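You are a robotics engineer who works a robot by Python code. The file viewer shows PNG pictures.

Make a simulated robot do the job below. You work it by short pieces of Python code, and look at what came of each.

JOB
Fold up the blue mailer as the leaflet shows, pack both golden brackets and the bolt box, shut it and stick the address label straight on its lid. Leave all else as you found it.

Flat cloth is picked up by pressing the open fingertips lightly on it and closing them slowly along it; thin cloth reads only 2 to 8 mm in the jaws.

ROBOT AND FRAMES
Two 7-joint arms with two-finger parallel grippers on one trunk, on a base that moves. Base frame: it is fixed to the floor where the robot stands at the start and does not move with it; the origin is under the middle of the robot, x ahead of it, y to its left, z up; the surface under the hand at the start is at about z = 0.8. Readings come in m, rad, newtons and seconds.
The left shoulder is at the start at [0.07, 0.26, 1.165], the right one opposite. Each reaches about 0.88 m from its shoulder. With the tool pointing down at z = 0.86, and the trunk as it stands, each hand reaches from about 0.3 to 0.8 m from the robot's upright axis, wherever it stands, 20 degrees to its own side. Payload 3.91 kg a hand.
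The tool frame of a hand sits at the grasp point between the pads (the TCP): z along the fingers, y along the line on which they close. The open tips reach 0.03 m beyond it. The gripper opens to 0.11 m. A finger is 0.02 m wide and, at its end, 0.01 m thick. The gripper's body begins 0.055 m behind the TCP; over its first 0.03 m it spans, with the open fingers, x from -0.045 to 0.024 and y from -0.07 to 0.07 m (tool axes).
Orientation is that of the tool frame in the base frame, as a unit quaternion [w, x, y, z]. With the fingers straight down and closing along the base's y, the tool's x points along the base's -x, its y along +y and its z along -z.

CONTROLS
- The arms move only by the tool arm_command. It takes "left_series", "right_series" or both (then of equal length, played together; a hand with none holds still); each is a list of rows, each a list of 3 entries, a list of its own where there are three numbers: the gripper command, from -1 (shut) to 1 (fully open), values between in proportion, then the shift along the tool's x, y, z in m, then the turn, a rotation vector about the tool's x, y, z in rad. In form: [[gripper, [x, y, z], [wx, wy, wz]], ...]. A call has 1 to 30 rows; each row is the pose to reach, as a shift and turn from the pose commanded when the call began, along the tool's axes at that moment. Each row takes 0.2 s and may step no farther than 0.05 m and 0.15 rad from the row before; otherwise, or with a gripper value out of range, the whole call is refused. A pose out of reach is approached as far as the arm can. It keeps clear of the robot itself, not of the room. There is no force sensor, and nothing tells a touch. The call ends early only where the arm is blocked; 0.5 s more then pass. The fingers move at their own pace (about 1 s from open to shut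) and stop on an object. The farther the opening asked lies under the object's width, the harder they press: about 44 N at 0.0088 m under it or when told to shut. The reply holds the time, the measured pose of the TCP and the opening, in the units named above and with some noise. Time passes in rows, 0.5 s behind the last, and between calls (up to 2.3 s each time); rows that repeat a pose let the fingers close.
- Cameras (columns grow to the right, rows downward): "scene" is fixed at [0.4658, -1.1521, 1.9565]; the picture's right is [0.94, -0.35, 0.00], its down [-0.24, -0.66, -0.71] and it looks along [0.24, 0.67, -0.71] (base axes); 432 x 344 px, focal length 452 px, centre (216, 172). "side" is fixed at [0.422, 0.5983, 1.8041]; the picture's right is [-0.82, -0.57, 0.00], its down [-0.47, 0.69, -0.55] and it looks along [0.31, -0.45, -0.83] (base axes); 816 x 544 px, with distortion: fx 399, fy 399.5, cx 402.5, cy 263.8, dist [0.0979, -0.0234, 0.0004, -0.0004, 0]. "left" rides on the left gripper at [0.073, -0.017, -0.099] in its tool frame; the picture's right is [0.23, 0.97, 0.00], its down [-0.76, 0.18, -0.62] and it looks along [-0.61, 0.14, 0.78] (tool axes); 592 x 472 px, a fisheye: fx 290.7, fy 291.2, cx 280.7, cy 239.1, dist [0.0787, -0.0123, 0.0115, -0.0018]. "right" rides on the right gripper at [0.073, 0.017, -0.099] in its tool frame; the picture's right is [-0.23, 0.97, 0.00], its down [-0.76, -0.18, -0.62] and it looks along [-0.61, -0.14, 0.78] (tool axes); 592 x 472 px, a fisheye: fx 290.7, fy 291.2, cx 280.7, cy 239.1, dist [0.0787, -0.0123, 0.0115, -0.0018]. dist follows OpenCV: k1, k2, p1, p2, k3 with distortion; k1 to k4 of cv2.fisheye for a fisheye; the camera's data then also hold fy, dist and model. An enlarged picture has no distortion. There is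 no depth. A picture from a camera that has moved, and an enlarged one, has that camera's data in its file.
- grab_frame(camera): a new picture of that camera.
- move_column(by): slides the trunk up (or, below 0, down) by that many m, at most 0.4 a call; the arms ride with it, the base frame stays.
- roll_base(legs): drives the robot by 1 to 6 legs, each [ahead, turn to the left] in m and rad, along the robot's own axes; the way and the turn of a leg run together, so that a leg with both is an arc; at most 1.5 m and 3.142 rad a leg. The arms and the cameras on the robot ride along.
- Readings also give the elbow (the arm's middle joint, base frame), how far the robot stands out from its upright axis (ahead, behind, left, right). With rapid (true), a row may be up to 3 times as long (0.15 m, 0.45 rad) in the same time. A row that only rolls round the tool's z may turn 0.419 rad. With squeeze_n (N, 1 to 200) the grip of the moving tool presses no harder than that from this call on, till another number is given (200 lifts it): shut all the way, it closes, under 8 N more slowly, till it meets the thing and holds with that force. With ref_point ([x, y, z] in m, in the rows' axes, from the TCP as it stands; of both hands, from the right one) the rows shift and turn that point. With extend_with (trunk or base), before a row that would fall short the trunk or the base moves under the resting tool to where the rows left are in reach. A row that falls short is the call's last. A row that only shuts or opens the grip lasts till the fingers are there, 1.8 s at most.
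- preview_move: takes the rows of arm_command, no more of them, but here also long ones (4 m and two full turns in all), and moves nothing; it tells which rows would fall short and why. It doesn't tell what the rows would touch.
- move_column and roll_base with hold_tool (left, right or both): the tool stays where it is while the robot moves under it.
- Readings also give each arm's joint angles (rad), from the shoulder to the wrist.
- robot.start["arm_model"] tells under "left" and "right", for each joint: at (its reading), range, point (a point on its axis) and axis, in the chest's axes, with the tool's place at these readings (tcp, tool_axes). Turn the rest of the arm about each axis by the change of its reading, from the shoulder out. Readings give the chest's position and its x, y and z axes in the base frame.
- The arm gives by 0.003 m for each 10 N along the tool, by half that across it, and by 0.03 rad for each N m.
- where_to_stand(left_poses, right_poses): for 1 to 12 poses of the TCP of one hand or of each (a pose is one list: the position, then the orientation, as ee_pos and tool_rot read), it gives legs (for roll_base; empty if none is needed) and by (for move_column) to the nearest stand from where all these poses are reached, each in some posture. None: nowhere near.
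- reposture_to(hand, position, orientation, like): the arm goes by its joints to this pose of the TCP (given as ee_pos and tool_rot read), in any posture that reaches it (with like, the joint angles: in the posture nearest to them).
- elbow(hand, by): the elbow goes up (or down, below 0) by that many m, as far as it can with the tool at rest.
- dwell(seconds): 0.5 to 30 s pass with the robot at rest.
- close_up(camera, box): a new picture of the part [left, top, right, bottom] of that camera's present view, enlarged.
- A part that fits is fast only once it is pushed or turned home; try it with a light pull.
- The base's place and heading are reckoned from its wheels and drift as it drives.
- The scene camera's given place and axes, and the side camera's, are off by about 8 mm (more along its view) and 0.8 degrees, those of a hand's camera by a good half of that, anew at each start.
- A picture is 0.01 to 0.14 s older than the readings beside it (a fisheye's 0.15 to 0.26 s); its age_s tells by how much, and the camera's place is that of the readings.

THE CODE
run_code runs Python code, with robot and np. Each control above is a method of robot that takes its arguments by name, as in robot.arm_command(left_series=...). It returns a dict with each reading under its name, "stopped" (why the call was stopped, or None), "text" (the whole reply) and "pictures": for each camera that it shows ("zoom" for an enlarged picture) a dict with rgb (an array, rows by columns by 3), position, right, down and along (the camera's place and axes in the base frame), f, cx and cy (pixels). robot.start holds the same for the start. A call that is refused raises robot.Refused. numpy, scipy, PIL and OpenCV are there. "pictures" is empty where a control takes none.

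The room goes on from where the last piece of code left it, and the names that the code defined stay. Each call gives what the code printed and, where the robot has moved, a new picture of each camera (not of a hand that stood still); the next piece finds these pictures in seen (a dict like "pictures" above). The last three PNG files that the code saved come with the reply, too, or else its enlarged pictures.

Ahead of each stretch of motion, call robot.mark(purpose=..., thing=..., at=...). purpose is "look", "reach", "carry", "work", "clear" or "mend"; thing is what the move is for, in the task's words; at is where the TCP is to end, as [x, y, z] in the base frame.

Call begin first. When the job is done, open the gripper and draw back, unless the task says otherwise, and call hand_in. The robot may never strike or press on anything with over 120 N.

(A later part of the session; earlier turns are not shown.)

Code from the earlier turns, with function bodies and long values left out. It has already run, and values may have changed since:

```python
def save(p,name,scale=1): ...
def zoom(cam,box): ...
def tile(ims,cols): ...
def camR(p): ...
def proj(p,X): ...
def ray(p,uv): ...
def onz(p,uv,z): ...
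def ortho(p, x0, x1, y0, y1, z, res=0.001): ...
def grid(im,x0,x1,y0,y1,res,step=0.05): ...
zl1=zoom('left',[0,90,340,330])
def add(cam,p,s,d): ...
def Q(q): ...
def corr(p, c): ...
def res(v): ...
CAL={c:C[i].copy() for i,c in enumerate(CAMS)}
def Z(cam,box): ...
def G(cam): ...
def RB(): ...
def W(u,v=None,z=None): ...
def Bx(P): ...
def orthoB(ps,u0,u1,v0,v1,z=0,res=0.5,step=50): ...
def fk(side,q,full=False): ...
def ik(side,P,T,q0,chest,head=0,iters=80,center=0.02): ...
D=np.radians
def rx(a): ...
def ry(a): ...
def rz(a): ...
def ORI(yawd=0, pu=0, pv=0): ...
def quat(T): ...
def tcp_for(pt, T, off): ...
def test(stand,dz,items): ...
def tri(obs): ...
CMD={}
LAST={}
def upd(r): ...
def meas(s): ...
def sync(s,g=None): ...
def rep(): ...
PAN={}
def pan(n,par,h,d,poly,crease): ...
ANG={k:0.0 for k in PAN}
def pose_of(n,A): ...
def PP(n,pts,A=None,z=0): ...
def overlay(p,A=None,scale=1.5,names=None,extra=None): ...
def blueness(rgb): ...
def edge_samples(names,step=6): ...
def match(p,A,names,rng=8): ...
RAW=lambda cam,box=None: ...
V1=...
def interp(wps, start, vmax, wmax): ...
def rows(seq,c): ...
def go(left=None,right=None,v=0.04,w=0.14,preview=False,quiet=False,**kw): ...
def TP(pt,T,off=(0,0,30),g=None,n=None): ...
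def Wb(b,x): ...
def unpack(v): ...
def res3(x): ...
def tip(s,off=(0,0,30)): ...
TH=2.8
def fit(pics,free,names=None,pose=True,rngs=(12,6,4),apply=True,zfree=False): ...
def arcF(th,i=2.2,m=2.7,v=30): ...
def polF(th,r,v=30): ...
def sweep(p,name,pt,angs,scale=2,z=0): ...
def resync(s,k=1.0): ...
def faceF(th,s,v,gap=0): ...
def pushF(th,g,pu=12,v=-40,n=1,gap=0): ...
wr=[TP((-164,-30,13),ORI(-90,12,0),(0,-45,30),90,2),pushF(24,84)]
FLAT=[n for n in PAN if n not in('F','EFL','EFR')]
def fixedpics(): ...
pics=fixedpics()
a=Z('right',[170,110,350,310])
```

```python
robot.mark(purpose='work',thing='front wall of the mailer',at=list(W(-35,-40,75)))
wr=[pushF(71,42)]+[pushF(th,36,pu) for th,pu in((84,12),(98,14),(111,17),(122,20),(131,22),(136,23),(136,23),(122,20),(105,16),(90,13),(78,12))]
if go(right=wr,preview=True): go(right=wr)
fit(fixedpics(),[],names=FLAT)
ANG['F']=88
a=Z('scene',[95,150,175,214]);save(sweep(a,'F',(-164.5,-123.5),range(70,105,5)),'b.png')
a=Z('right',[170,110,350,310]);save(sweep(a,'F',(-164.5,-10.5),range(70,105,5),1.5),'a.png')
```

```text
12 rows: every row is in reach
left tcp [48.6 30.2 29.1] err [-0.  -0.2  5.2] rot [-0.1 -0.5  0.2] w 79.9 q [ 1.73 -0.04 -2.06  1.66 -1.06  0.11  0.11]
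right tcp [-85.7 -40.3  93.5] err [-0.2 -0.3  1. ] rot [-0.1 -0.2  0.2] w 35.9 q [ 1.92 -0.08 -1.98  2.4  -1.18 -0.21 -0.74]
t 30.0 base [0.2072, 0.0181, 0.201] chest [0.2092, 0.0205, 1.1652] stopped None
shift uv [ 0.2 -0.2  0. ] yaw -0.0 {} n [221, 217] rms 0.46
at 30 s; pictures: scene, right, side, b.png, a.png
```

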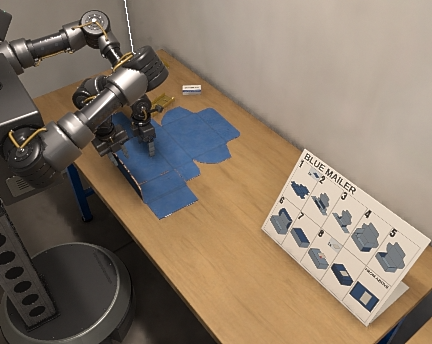

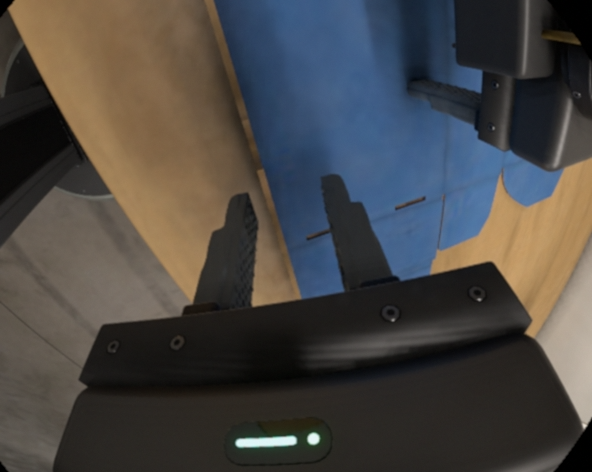

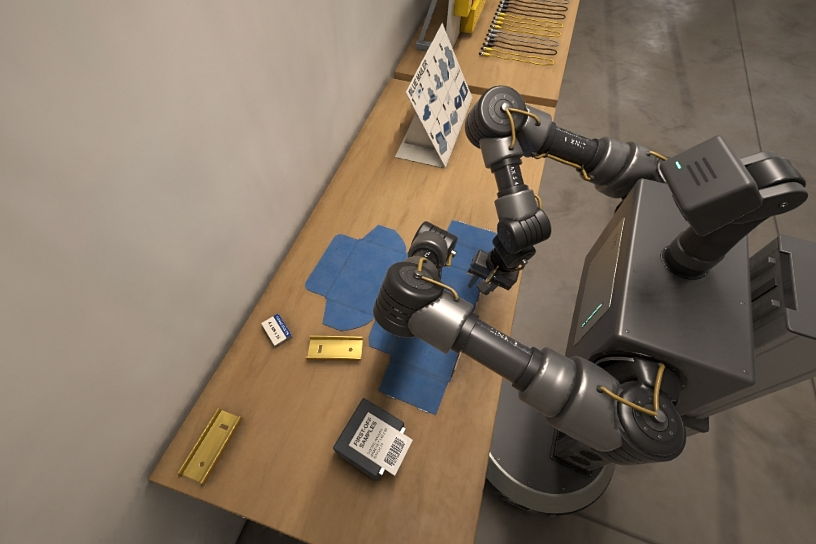

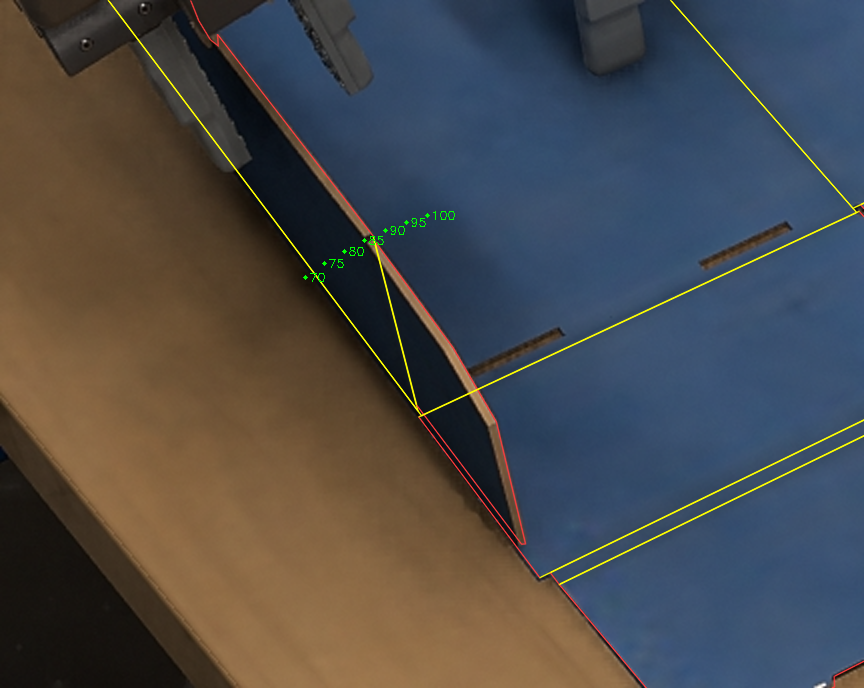

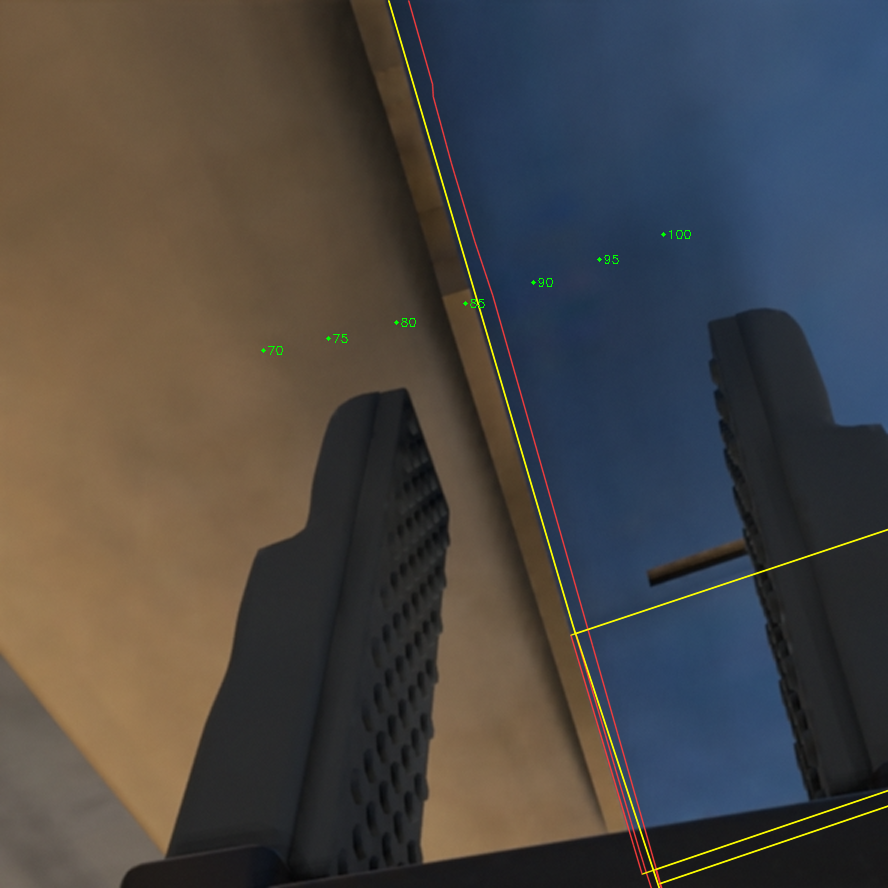

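```python
ANG['F']=86.5
def boxpts(x0,x1,y0,y1,z0,z1,st=5):
    g=[np.linspace(a,b,max(2,int(np.ceil((b-a)/st))+1)) for a,b in((x0,x1),(y0,y1),(z0,z1))]
    X=np.stack(np.meshgrid(*g,indexing='ij'),-1).reshape(-1,3)
    m=(X[:,0]==x0)|(X[:,0]==x1)|(X[:,1]==y0)|(X[:,1]==y1)|(X[:,2]==z0)|(X[:,2]==z1);return X[m]
def sph(c,r,n=250):
    i=np.arange(n)+.5;ph=np.arccos(1-2*i/n);th=np.pi*(1+5**.5)*i
    return np.array(c)+r*np.c_[np.cos(th)*np.sin(ph),np.sin(th)*np.sin(ph),np.cos(ph)]
def cyl(r,z0,z1):
    return np.array([[r*np.cos(a),r*np.sin(a),z] for a in np.arange(0,6.28,0.15) for z in np.arange(z0,z1,6)])
HB={s:np.vstack([boxpts(-24,24,-57,57,-112,-55,6),boxpts(-45,-24,-18,18,-105,-65,6),cyl(43,-150,-112),sph((0,0,-190),55,700),sph((80,15*k,-108),24),boxpts(40,70,15*k-6,15*k+6,-130,-115,6)]) for s,k in(('left',-1),('right',1))}
FG=np.vstack([boxpts(-10,10,0,10,8,30,3),boxpts(-10,10,0,15,-38,8,3),boxpts(-12,12,0,16,-55,-38,4)])
def handpts(s,P,T,g):
    f=np.vstack([FG+[0,g/2,0],FG*[1,-1,1]-[0,g/2,0]]);Tb=RB().T@T;p=Bx(P)
    return HB[s]@Tb.T+p,f@Tb.T+p
def polydist(poly,xy):
    a=poly;b=np.roll(poly,-1,0);d=b-a
    t=np.clip(((xy[:,None]-a)*d).sum(-1)/(d*d).sum(-1),0,1);e=np.linalg.norm(xy[:,None]-a-t[...,None]*d,axis=-1).min(1)
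    c=((a[:,1]>xy[:,None,1])!=(b[:,1]>xy[:,None,1]))&(xy[:,None,0]<a[:,0]+(xy[:,None,1]-a[:,1])*d[:,0]/(d[:,1]+1e-12))
    return np.where(c.sum(1)%2==1,0,e)
def pandist(X,n,A):
    R,t=pose_of(n,A);Y=(X-t)@R;dz=np.abs(Y[:,2]+TH/2);poly=PAN[n]['poly']
    m=(dz<45)&(Y[:,:2]>poly.min(0)-45).all(1)&(Y[:,:2]<poly.max(0)+45).all(1)
    if not m.any(): return 45.
    return float(min(45,(np.hypot(polydist(poly,Y[m,:2]),dz[m])-TH/2).min()))
OBST=[]
def clear(s,w,A=None,skip=(),other=None):
    A=A or ANG;b,f=handpts(s,w[0],w[1],w[2]);out={}
    for nm,X in(('body',b),('fing',f)):
        ds={n:pandist(X,n,A) for n in PAN if not(nm=='fing' and n in skip)}
        ds['table']=X[:,2].min()+3
        for on,c,R,h in OBST: ds[on]=np.linalg.norm(np.maximum(np.abs((Wm(X)-c)@R)-h,0),axis=1).min()*1000
        k=min(ds,key=ds.get);out[nm]=(k,round(float(ds[k]),1))
    if other is not None:
        from scipy.spatial import cKDTree
        o_=np.vstack(handpts('left' if s=='right' else 'right',*other[:3]));out['other']=round(float(cKDTree(o_).query(np.vstack([b,f]))[0].min()),1)
    return out
Wm=W
def ikpath(s,seq):
    q=np.array(LAST[s+'_joint angles']);ch=np.array(LAST['chest position']);ax=np.array(LAST['chest axes'])[0];hd=np.arctan2(ax[1],ax[0]);out=[]
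    for w in seq:
        q,e,m=ik(s,w[0],w[1],q,ch,hd,iters=30);out.append((q,e,m))
    return out
def check(s,wps,As=None,skip=(),other=None,every=1):
    I=ikpath(s,wps)
    for i,w in enumerate(wps):
        if i%every==0 or i==len(wps)-1: print(i,Bx(w[0]).round(0),clear(s,(w[0],w[1],w[2] if w[2] is not None else CMD[s][2]),As[i] if As else None,skip,other),I[i][0].round(2),'ikerr %.3f'%I[i][1])
a=Z('side',[320,385,430,490]);b=Z('scene',[72,68,127,115]);c=corr(V1[5][1],CAL['left'])
save(a,'a.png');save(b,'b.png',2);save(V1[5][1],'c.png',1.5)
DA,DB,DC=a,b,c
```

```text
at 30 s; pictures: a.png, b.png, c.png
```

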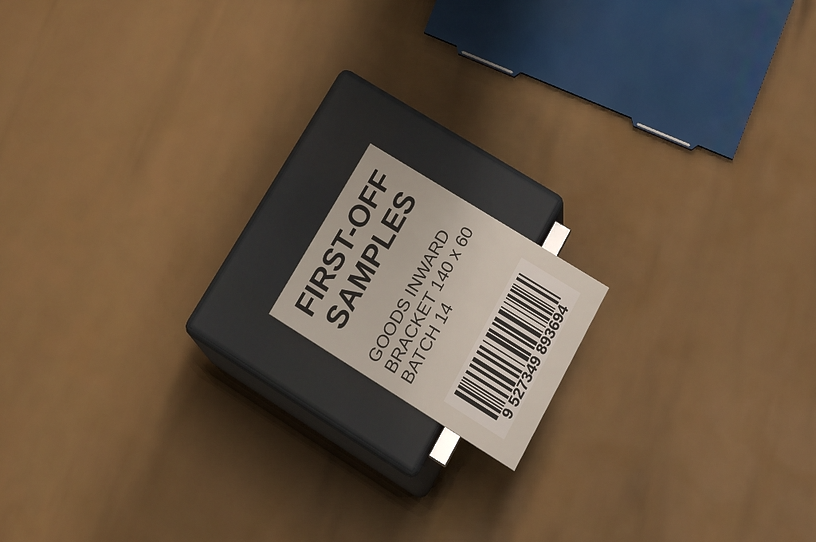

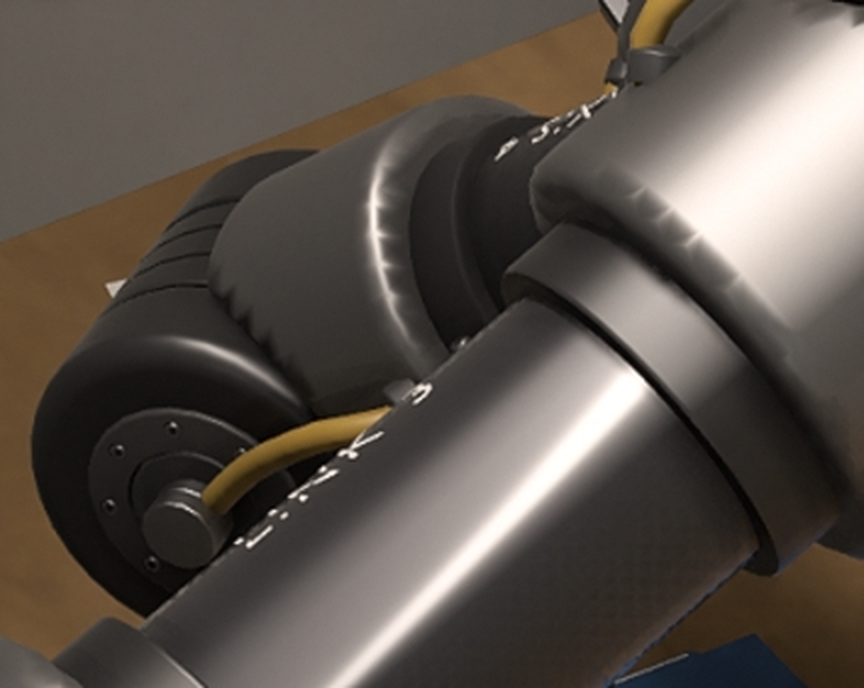

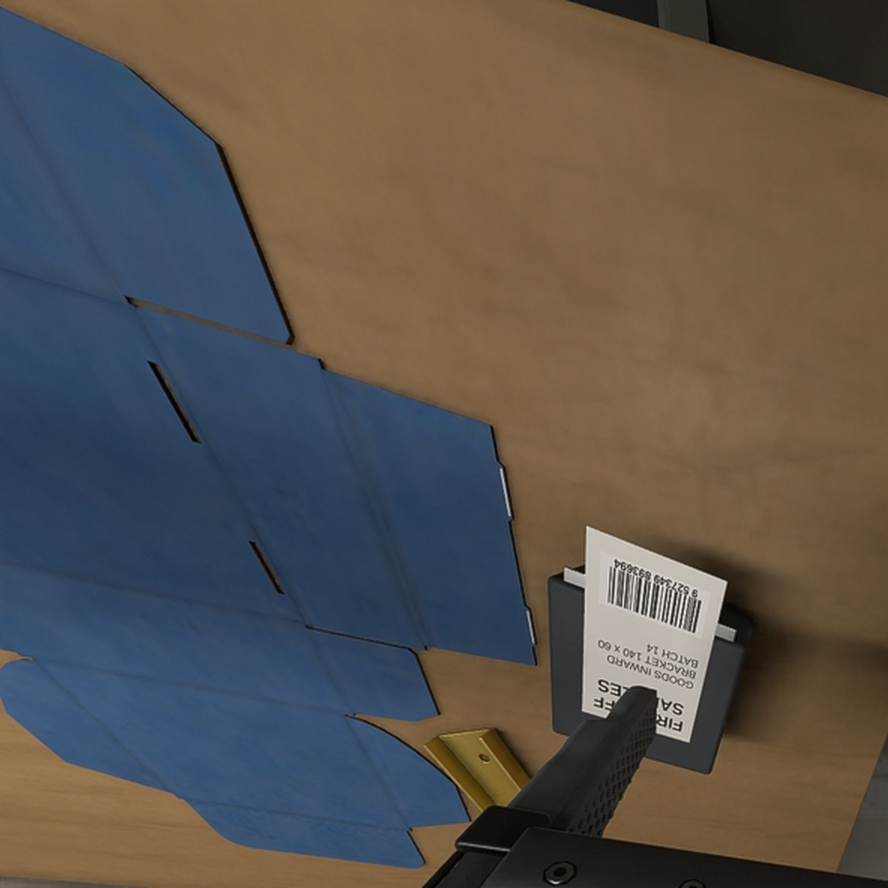

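```python
DC=corr(V1[5][1],CAL['left']);zl=corr(zl1,CAL['left'])
LAB={}
for k,obs in dict(fr=[(DA,(609,288)),(DC,np.array((587,527))/1.5),(zl,np.array((815,588))/1.8)],fl=[(DA,(514,471)),(DC,np.array((727,580))/1.5),(zl,np.array((988,607))/1.8)],bl=[(DA,(269,314)),(DC,np.array((691,742))/1.5)]).items():
    X,e=tri(obs);LAB[k]=X;print(k,X,Bx(X),e)
zt=LAB['fr'][2];LAB['br']=onz(DA,(371,143),zt);print(Bx(LAB['br']))
cs=onz(DA,[(344,69),(565,198),(420,478),(185,328)],zt-0.002);print(Bx(cs))
cc=cs.mean(0);e1=cs[0]+cs[3]-cs[1]-cs[2];e1/=np.linalg.norm(e1);Rd=np.array([e1,np.cross([0,0,1],e1),[0,0,1]]).T
OBST[:]=[('disp',np.r_[cc[:2],0.84],Rd,np.array([0.06,0.062,zt-0.84+0.002])),('label',np.mean([LAB[k] for k in LAB],0),Rd,np.array([0.061,0.04,0.002]))]
def AA(**k): A=dict(ANG);A.update(k);return A
def onpanel(n,A,pt,zdir,ydir_sign=1,off=(0,0,30),g=0,z=-TH/2,tilt=0):
    # tool z along zdir (flat u,v coords of the panel), tool y = panel normal*sign
    R,t=pose_of(n,A);zt_=np.r_[zdir,0]/np.linalg.norm(zdir);y=np.array([0,0,ydir_sign*1.]);T=RB()@R@np.array([np.cross(y,zt_),y,zt_]).T@rx(tilt)
    return TP(PP(n,pt,A,z),T,off,g)
print(RB().T@ORI(180,0,90))
As=[AA(B=b,LFR=f) for b,f in((0,40),(10,36),(20,28),(30,18),(45,0),(60,0),(75,0),(90,0),(105,0),(120,0),(137,0))]
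wps=[onpanel('LFR',A,(243,-140),(0.0,1),-1,g=3) for A in As]
hold=TP((0,258,0),ORI(-90),g=110)
check('right',wps,As,skip=('LFR',),other=hold)
for A in As[-4:]: print(clear('left',hold,A,skip=('IL',)))
```

```text
fr [0.5012 0.4523 0.8785] [-46.9367 381.8     75.3057] [0.9, 1.2, 1.5]
fl [0.4942 0.5278 0.8788] [-37.3287 456.9617  75.6287] [0.6, 0.5, 1.1]
bl [0.6075 0.5386 0.8776] [ 75.5639 442.8139  74.4132] [0.7, 0.7]
[ 65.0564 366.5682  75.3057]
[[ 88.8634 342.677   73.3057]
 [-18.2356 356.2622  73.3057]
 [ -4.5268 473.1297  73.3057]
 [104.6741 459.2376  73.3057]]
[[ 1. -0.  0.]
 [ 0. -0.  1.]
 [-0. -1. -0.]]
0 [ 243. -157.   34.] {'body': ('table', 28.6), 'fing': ('table', 8.9), 'other': 406.1} [ 1.39  0.41 -1.77  0.8  -0.8   0.84 -0.95] ikerr 0.000
1 [ 235. -159.   58.] {'body': ('LFR', 34.7), 'fing': ('lid', 23.6), 'other': 401.8} [ 1.32  0.56 -1.54  1.05 -0.78  0.65 -1.04] ikerr 0.000
2 [ 224. -164.   78.] {'body': ('LFR', 34.7), 'fing': ('lid', 23.6), 'other': 398.4} [ 1.23  0.66 -1.41  1.18 -0.68  0.64 -1.14] ikerr 0.000
3 [ 213. -167.   94.] {'body': ('LFR', 34.7), 'fing': ('lid', 23.6), 'other': 394.5} [ 1.14  0.7  -1.33  1.2  -0.57  0.77 -1.29] ikerr 0.000
4 [ 196. -170.  112.] {'body': ('LFR', 34.7), 'fing': ('lid', 23.6), 'other': 388.7} [ 1.11  0.66 -1.36  1.06 -0.44  1.16 -1.52] ikerr 0.000
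5 [ 162. -170.  138.] {'body': ('LFR', 34.7), 'fing': ('lid', 23.6), 'other': 376.0} [ 1.08  0.78 -1.33  1.31 -0.35  1.03 -1.67] ikerr 0.000
6 [ 124. -170.  154.] {'body': ('LFR', 34.7), 'fing': ('lid', 23.6), 'other': 362.7} [ 1.06  0.89 -1.34  1.53 -0.25  0.94 -1.85] ikerr 0.000
7 [  82. -170.  160.] {'body': ('LFR', 34.7), 'fing': ('lid', 23.6), 'other': 352.5} [ 1.04  0.98 -1.39  1.71 -0.16  0.86 -2.07] ikerr 0.000
8 [  40. -170.  154.] {'body': ('LFR', 34.7), 'fing': ('lid', 23.6), 'other': 348.3} [ 1.03  1.06 -1.46  1.85 -0.08  0.79 -2.34] ikerr 0.000
9 [   1. -170.  138.] {'body': ('LFR', 34.7), 'fing': ('lid', 23.6), 'other': 349.0} [ 1.01  1.12 -1.55  1.95 -0.02  0.75 -2.66] ikerr 0.000
10 [ -36. -170.  108.] {'body': ('EFR', 25.1), 'fing': ('lid', 23.6), 'other': 353.0} [ 1.05  1.14 -1.78  1.99  0.11  0.73 -2.98] ikerr 0.014
{'body': ('disp', 38.5), 'fing': ('table', 3.0)}
{'body': ('LFL', 20.3), 'fing': ('table', 3.0)}
{'body': ('LFL', 22.7), 'fing': ('table', 3.0)}
{'body': ('LFL', 25.7), 'fing': ('table', 3.0)}
at 30 s; pictures: none, as the robot has not moved
```

```python
for be in(-20,-10,10,20):
  for fl in(0,-20):
    As=[AA(B=b,LFR=f) for b,f in((0,40),(20,28),(45,0),(70,0),(90,fl),(120,fl),(138,fl))]
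    wps=[onpanel('LFR',A,(243,-140),(np.sin(D(be)),np.cos(D(be))),-1,g=3) for A in As]
    I=ikpath('right',wps);print(be,fl,I[0][0].round(2),I[-1][0].round(2),np.round([i[1] for i in I],3),clear('right',wps[-1],As[-1],('LFR',)))
```

```text
-20 0 [ 1.37  0.18 -2.34  0.35  0.    1.57 -0.29] [ 0.93  1.26 -1.57  2.27 -0.04  0.23 -2.98] [0.027 0.    0.    0.    0.    0.    0.027] {'body': ('LFR', 21.6), 'fing': ('lid', 20.2)}
-20 -20 [ 1.37  0.18 -2.34  0.35  0.    1.57 -0.29] [ 1.31  1.18 -1.67  2.23 -0.43  0.29 -2.98] [0.027 0.    0.    0.    0.    0.    0.002] {'body': ('LFR', 21.6), 'fing': ('lid', 20.2)}
-10 0 [ 1.42  0.21 -2.2   0.45 -0.5   1.34 -0.73] [ 0.97  1.21 -1.64  2.13  0.01  0.49 -2.98] [0.    0.    0.    0.    0.    0.    0.028] {'body': ('EFR', 23.9), 'fing': ('lid', 21.9)}
-10 -20 [ 1.42  0.21 -2.2   0.45 -0.5   1.34 -0.73] [ 1.38  1.13 -1.81  2.09 -0.33  0.54 -2.98] [0.    0.    0.    0.    0.    0.    0.015] {'body': ('LFR', 29.3), 'fing': ('lid', 21.9)}
10 0 [ 1.32  0.58 -1.62  1.13 -0.66  0.51 -0.82] [ 1.11  1.04 -1.93  1.85  0.28  0.95 -2.98] [0. 0. 0. 0. 0. 0. 0.] {'body': ('EFR', 26.2), 'fing': ('lid', 21.9)}
10 -20 [ 1.32  0.58 -1.62  1.13 -0.66  0.51 -0.82] [ 1.49  0.94 -2.16  1.83  0.02  1.01 -2.98] [0. 0. 0. 0. 0. 0. 0.] {'body': ('LFR', 34.2), 'fing': ('lid', 21.9)}
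20 0 [ 1.25  0.67 -1.58  1.35 -0.5   0.25 -0.74] [ 1.14  0.91 -2.08  1.7   0.61  1.15 -2.78] [0. 0. 0. 0. 0. 0. 0.] {'body': ('table', 4.2), 'fing': ('lid', 20.2)}
20 -20 [ 1.25  0.67 -1.58  1.35 -0.5   0.25 -0.74] [ 1.49  0.8  -2.35  1.68  0.44  1.21 -2.75] [0. 0. 0. 0. 0. 0. 0.] {'body': ('EBR', 28.9), 'fing': ('lid', 20.2)}
at 30 s; pictures: none, as the robot has not moved
```

```python
robot.mark(purpose='reach',thing='lid flap, to raise the back wall',at=list(W(252,-145,40)))
TLh=ORI(-90);Tr=ORI(180,0,3);oR=(0,50,30)
wl=[TP((52,50,25),ORI(185),g=80,n=2),TP((40,120,35),ORI(215),g=95,n=4),TP((5,245,25),ORI(265),g=110,n=7),TP((0,258,8),TLh,g=110,n=1),TP((0,258,-8.5),TLh,g=110,n=3)]
wr=[TP((-86,-45,108),ORI(-92,8,0),g=40,n=2),TP((-30,-90,115),ORI(-108,3,0),g=60,n=3),TP((150,-140,70),ORI(-155,0,2),g=100,n=7),TP((252,-197,12),Tr,oR,g=100,n=5)]
L=interp(wl,CMD['left'],.04,.14);R_=interp(wr,CMD['right'],.04,.14)
for i in range(0,17,2): print(clear('left',L[i],other=R_[i]),clear('right',R_[i]))
if go(left=wl,right=wr,preview=True): go(left=wl,right=wr)
print(tip('left'),tip('right',oR))
fit(fixedpics(),[],names=FLAT)
fit([G('right')],[],names=FLAT,apply=False)
save(overlay(Z('right',[320,100,480,260])),'a.png')
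```

```text
{'body': ('base', 45.0), 'fing': ('base', 9.5), 'other': 60.2} {'body': ('base', 45.0), 'fing': ('F', 12.9)}
{'body': ('base', 45.0), 'fing': ('base', 27.5), 'other': 39.1} {'body': ('base', 45.0), 'fing': ('F', 25.6)}
{'body': ('base', 45.0), 'fing': ('base', 32.5), 'other': 49.4} {'body': ('base', 45.0), 'fing': ('F', 34.3)}
{'body': ('base', 45.0), 'fing': ('base', 33.6), 'other': 107.8} {'body': ('base', 45.0), 'fing': ('base', 45.0)}
{'body': ('base', 45.0), 'fing': ('OL', 30.7), 'other': 184.0} {'body': ('base', 45.0), 'fing': ('base', 45.0)}
{'body': ('base', 45.0), 'fing': ('OL', 27.9), 'other': 245.9} {'body': ('base', 45.0), 'fing': ('base', 45.0)}
{'body': ('base', 45.0), 'fing': ('IL', 25.0), 'other': 308.1} {'body': ('base', 45.0), 'fing': ('base', 45.0)}
{'body': ('disp', 40.9), 'fing': ('IL', 2.5), 'other': 342.6} {'body': ('base', 45.0), 'fing': ('LFR', 35.0)}
{'body': ('disp', 30.3), 'fing': ('table', -5.5), 'other': 367.5} {'body': ('base', 45.0), 'fing': ('LFR', 14.2)}
17 rows: every row is in reach
left tcp [ -0.9 257.7  28.4] err [-0.9 -0.3  6.9] rot [0.3 0.1 0.1] w 108.0 q [ 1.7   0.6  -2.05  2.14 -1.17 -0.12  1.51]
right tcp [ 252.7 -150.4   45.9] err [ 0.7 -1.7  1.3] rot [0.  0.  0.2] w 100.1 q [ 1.64  0.03 -2.23  0.71 -1.11  0.57 -0.79]
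t 34.5 base [0.2071, 0.0181, 0.201] chest [0.2081, 0.0203, 1.1648] stopped None
[ -0.9507 257.7996  -1.5998] [ 252.8075 -198.7342   13.3234]
shift uv [-0.1  0.2  0. ] yaw 0.03 {} n [229, 143] rms 0.33
shift uv [1.4 2.3 0. ] yaw 0.22 {} n [99] rms 0.33
at 34 s; pictures: scene, right, left, side, a.png
```

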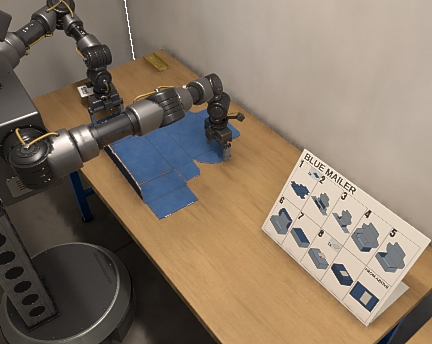

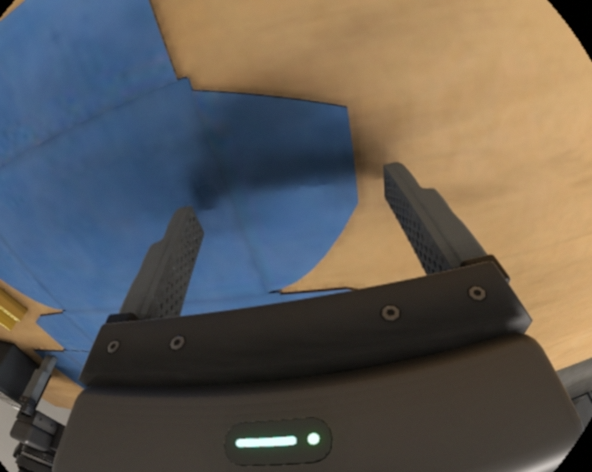

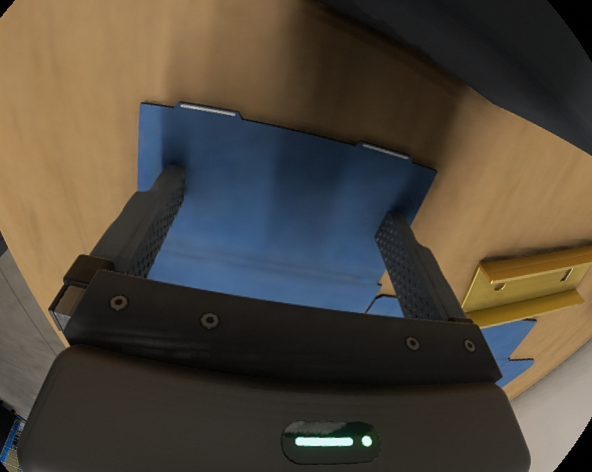

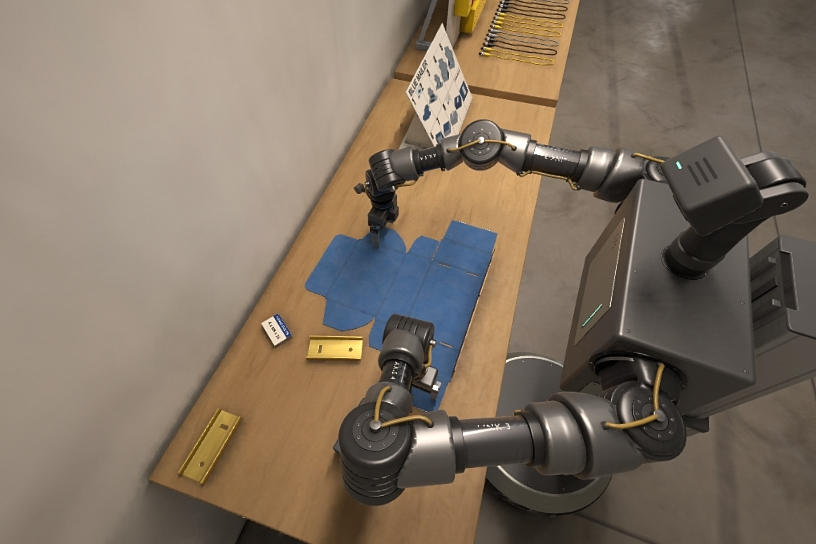

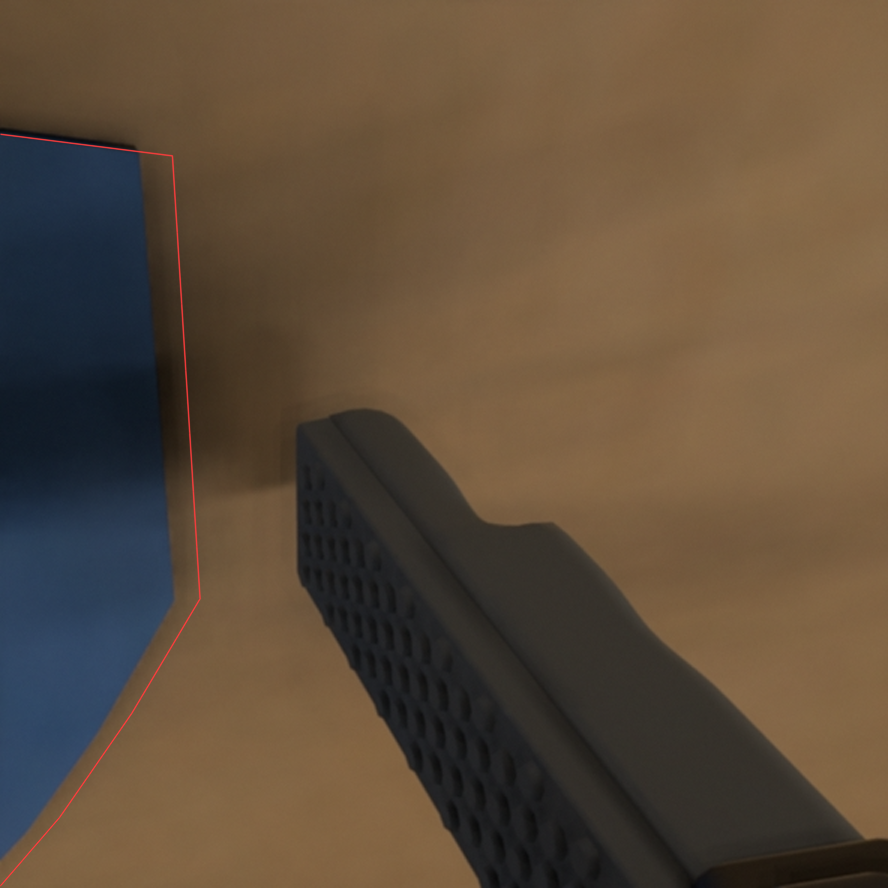

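```python
resync('right',0.7)
robot.mark(purpose='work',thing='lid flap, to raise the back wall',at=list(W(252,-120,75)))
def arcLF(th,i=5,m=2.0,h=-112.5):
    a=D(th);r=74-i;return (252,h-r*np.cos(a),-1.4+r*np.sin(a)-m)
wr=[TP((252,-191,-4.2),Tr,oR,100,2),TP((252,-181.5,-4.2),Tr,oR,100,3),TP(arcLF(2),Tr,oR,100,1),TP(arcLF(5),Tr,oR,100,1),TP(arcLF(9),Tr,oR,100,1)]
wl=[(CMD['left'][0]-np.array([0,0,0.002]),CMD['left'][1],None,1)]
go(right=wr,left=wl);print(tip('right',oR))
save(overlay(Z('right',[320,100,480,260])),'a.png')
fit(fixedpics(),[],names=[n for n in FLAT if n!='LFR'],apply=False)
```

```text
left tcp [ -0.7 257.4  28.4] err [-0.9 -0.4  8.9] rot [ 0.3 -0.   0.2] w 108.0 q [ 1.7   0.6  -2.05  2.14 -1.17 -0.12  1.51]
right tcp [ 253.5 -137.9   39.7] err [ 1.5 -5.6 -0.3] rot [-0.6 -0.3  0.4] w 101.4 q [ 1.62 -0.02 -2.25  0.67 -1.11  0.58 -0.78]
t 36.4 base [0.2072, 0.0181, 0.201] chest [0.2083, 0.0193, 1.1641] stopped None
[ 253.9349 -186.5626    7.6395]
shift uv [0.5 0.1 0. ] yaw 0.1 {} n [206, 130] rms 0.33
at 36 s; pictures: scene, right, side, a.png
```

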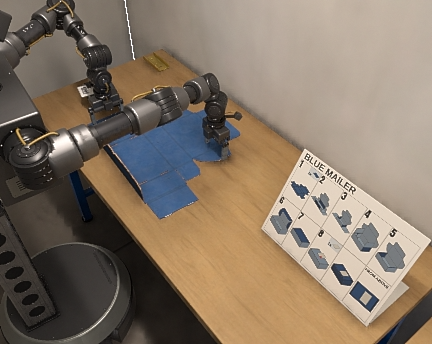

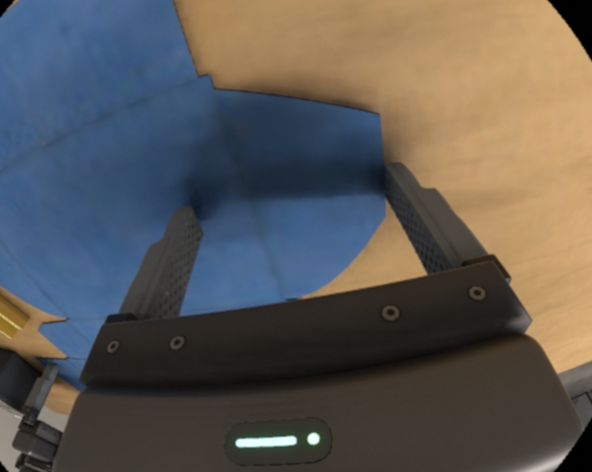

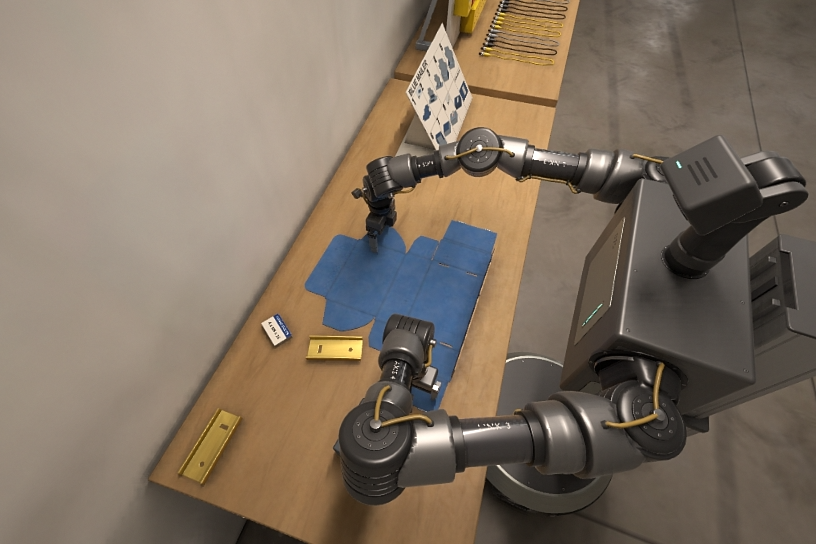

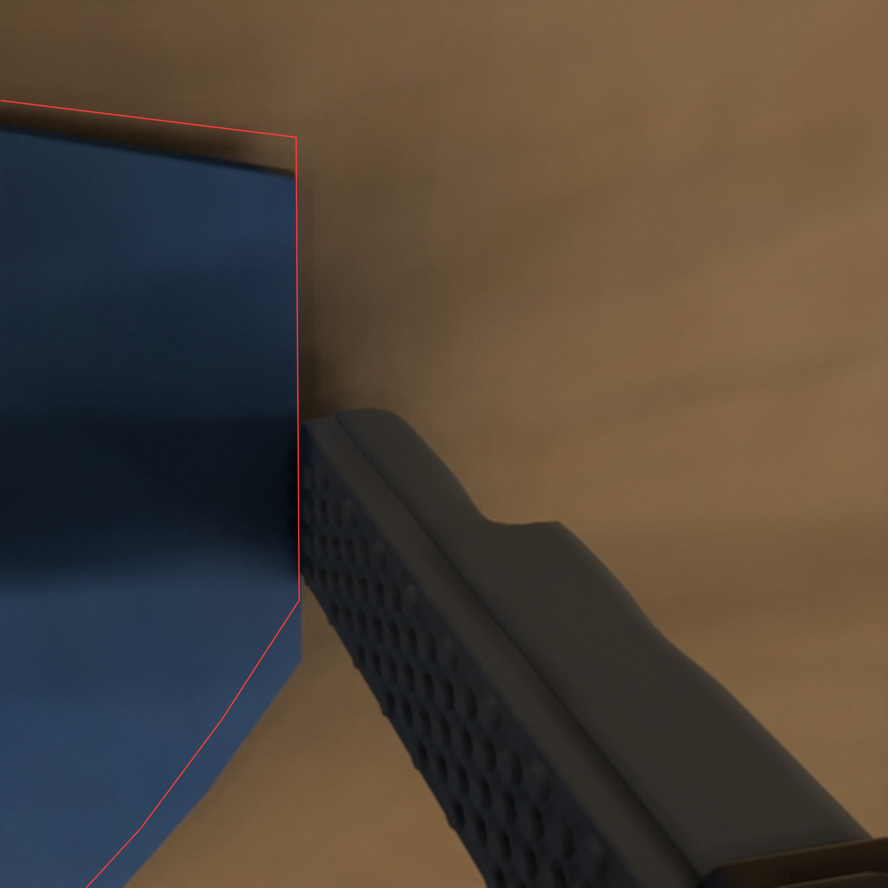

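```python
wr=[TP(arcLF(th,i=3.5),Tr,oR,100,1) for th in(14,20,27,34,40,44)]
go(right=wr);print(tip('right',oR))
ANG['LFR']=40
a=Z('scene',[180,115,250,172]);save(sweep(a,'LFR',(292,-189),range(0,70,10)),'b.png')
save(Z('right',[320,100,480,260]),'a.png')
```

```text
left tcp [ -0.7 257.5  28.4] err [-0.9 -0.3  8.9] rot [ 0.2 -0.   0.3] w 108.1 q [ 1.7   0.6  -2.05  2.14 -1.17 -0.12  1.51]
right tcp [ 251.8 -114.7   78.1] err [-0.2  0.1 -0. ] rot [-0.  -0.1  0.2] w 100.3 q [ 1.68 -0.05 -2.24  0.68 -1.16  0.62 -0.76]
t 38.3 base [0.2071, 0.0181, 0.201] chest [0.2068, 0.0209, 1.164] stopped None
[ 251.9642 -163.1003   45.5342]
at 38 s; pictures: scene, right, side, b.png, a.png
```

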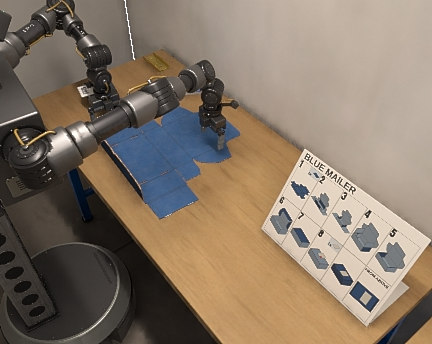

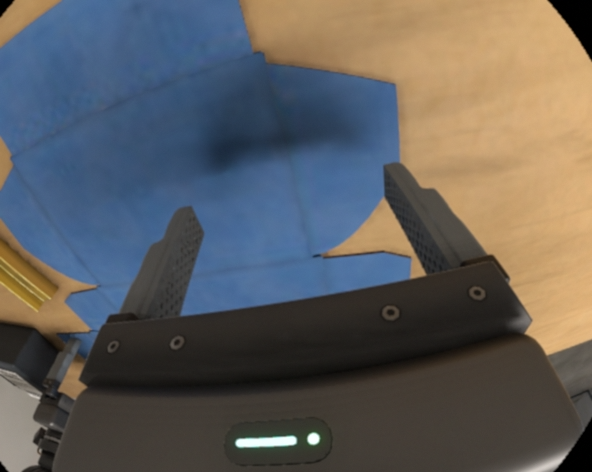

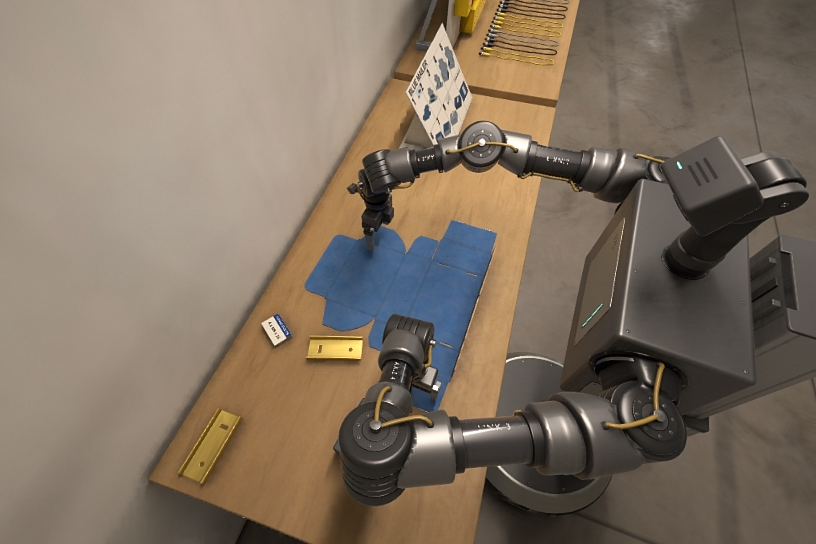

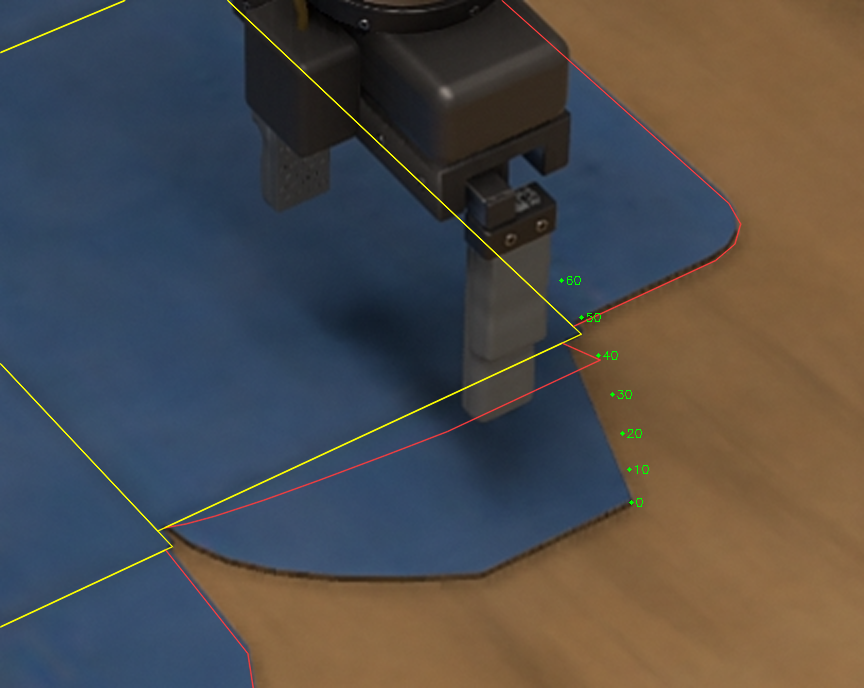

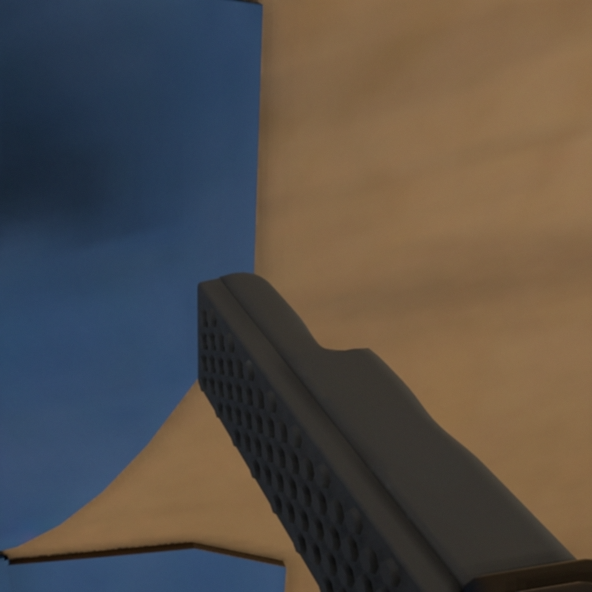

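```python
ANG['LFR']=0
fit(fixedpics(),[],names=FLAT,apply=False)
robot.mark(purpose='mend',thing='lid flap, to raise the back wall',at=list(W(252,-140,40)))
wr=[TP((252,-188,22),Tr,oR,100,1),TP((252,-193,3),Tr,oR,100,1),TP((252,-191.5,-4.0),Tr,oR,100,2),TP((252,-186.8,-4.0),Tr,oR,100,2)]+[TP(arcLF(th,2.5,2.2,-115.3),Tr,oR,100,1) for th in(2,5,9,13)]
go(right=wr);print(tip('right',oR))
save(overlay(Z('right',[320,100,480,260])),'a.png')
a=Z('scene',[180,115,250,172]);save(sweep(a,'LFR',(292,-189),range(0,70,10)),'b.png')
```

```text
shift uv [0.8 0.2 0. ] yaw 0.17 {} n [229, 172] rms 0.46
left tcp [ -0.7 257.5  28.4] err [-0.9 -0.3  8.9] rot [ 0.2 -0.   0.3] w 108.1 q [ 1.7   0.6  -2.05  2.14 -1.17 -0.12  1.51]
right tcp [ 253.2 -135.9   45. ] err [ 1.2  0.8 -0.1] rot [-0.  -0.1  0.2] w 100.3 q [ 1.63 -0.01 -2.24  0.68 -1.11  0.59 -0.78]
t 40.7 base [0.2071, 0.0181, 0.201] chest [0.2068, 0.0209, 1.164] stopped None
[ 253.3817 -184.2209   12.4342]
at 41 s; pictures: scene, right, side, a.png, b.png
```

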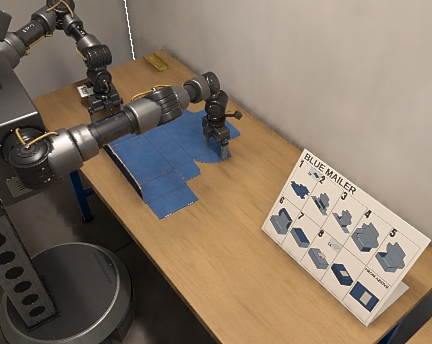

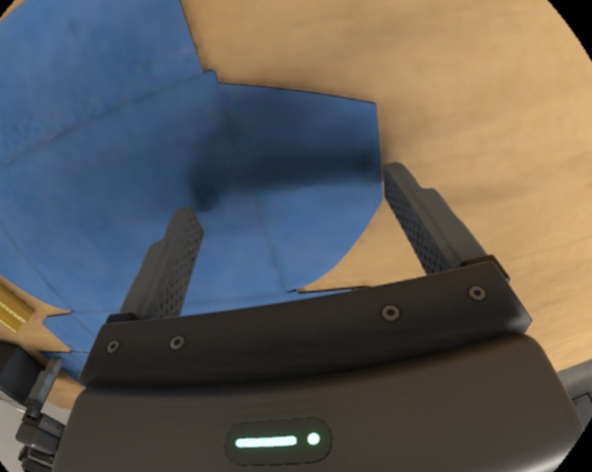

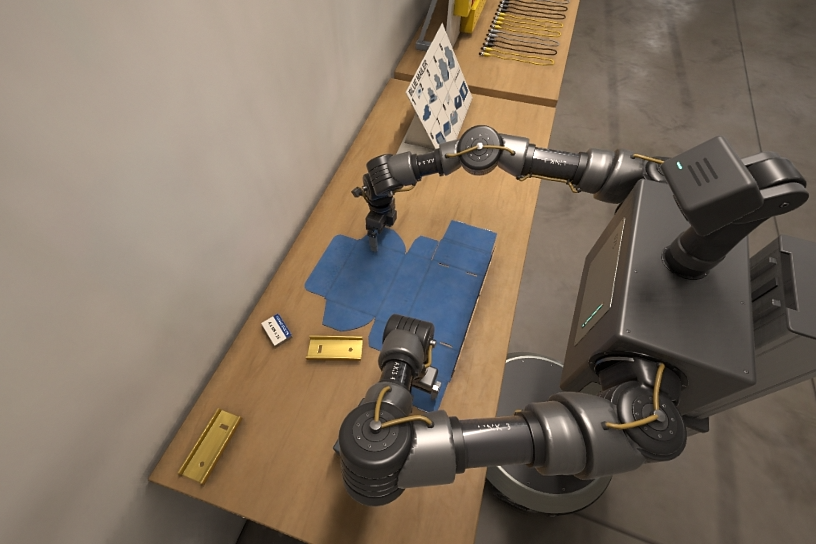

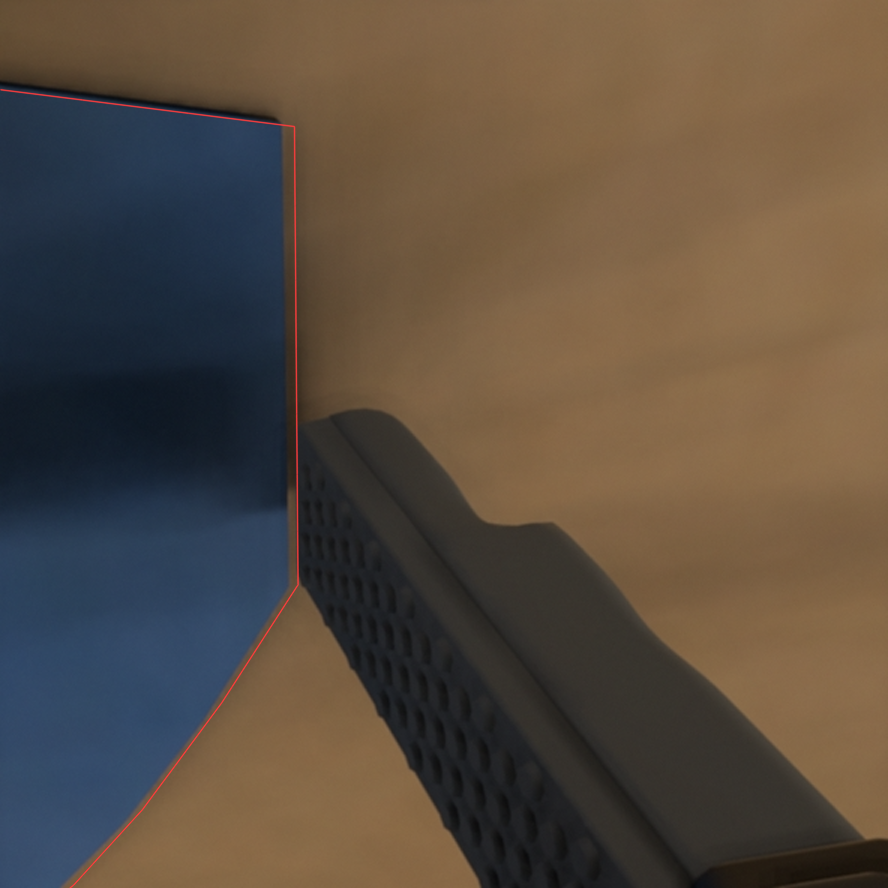

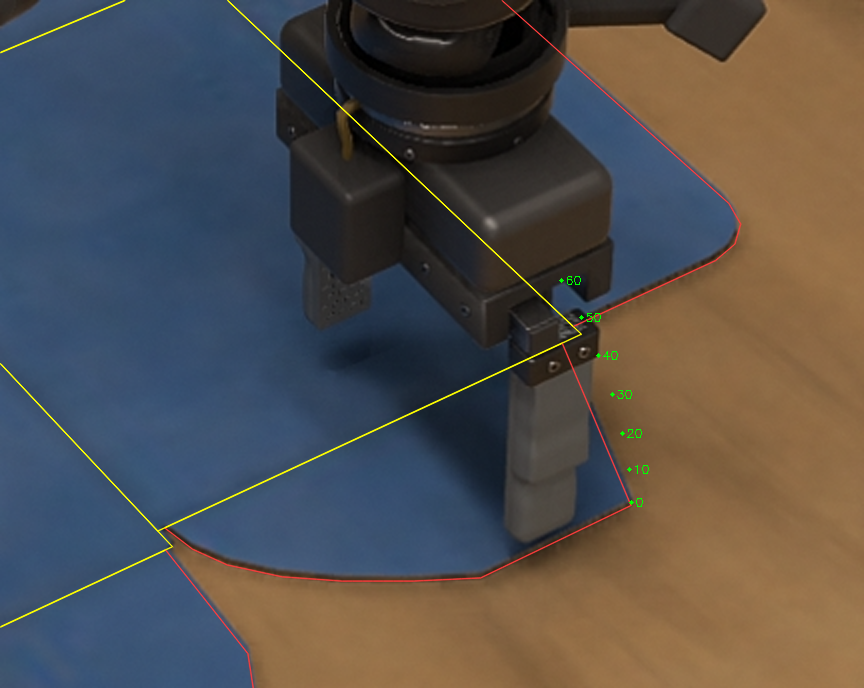

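```python
robot.mark(purpose='mend',thing='lid flap, to raise the back wall',at=list(W(252,-140,30)))
wr=[TP((252,-191,4),Tr,oR,100,1),TP((252,-190,-3.7),Tr,oR,100,2)]
wr+=[TP((252,-190,-3.7),Tr,oR,76,1)]+[TP((252,-190,-3.7),Tr,oR,76,3)]
go(right=wr,squeeze_n=3.5);print(tip('right',(0,LAST['right_gripper_width']*500,30)))
save(overlay(Z('right',[320,100,480,260])),'a.png')
```

```text
left tcp [ -0.7 257.5  28.4] err [-0.9 -0.3  8.9] rot [ 0.3 -0.   0.3] w 108.1 q [ 1.7   0.6  -2.05  2.14 -1.17 -0.12  1.51]
right tcp [ 254.5 -145.2   28.9] err [ 2.5 -3.5  0. ] rot [-0.4 -0.2  0.3] w 86.8 q [ 1.6  -0.   -2.25  0.67 -1.09  0.57 -0.78]
t 47.4 base [0.2071, 0.0181, 0.201] chest [0.2076, 0.019, 1.1628] stopped None
[ 254.7891 -187.1367   -3.0622]
at 48 s; pictures: scene, right, side, a.png
```

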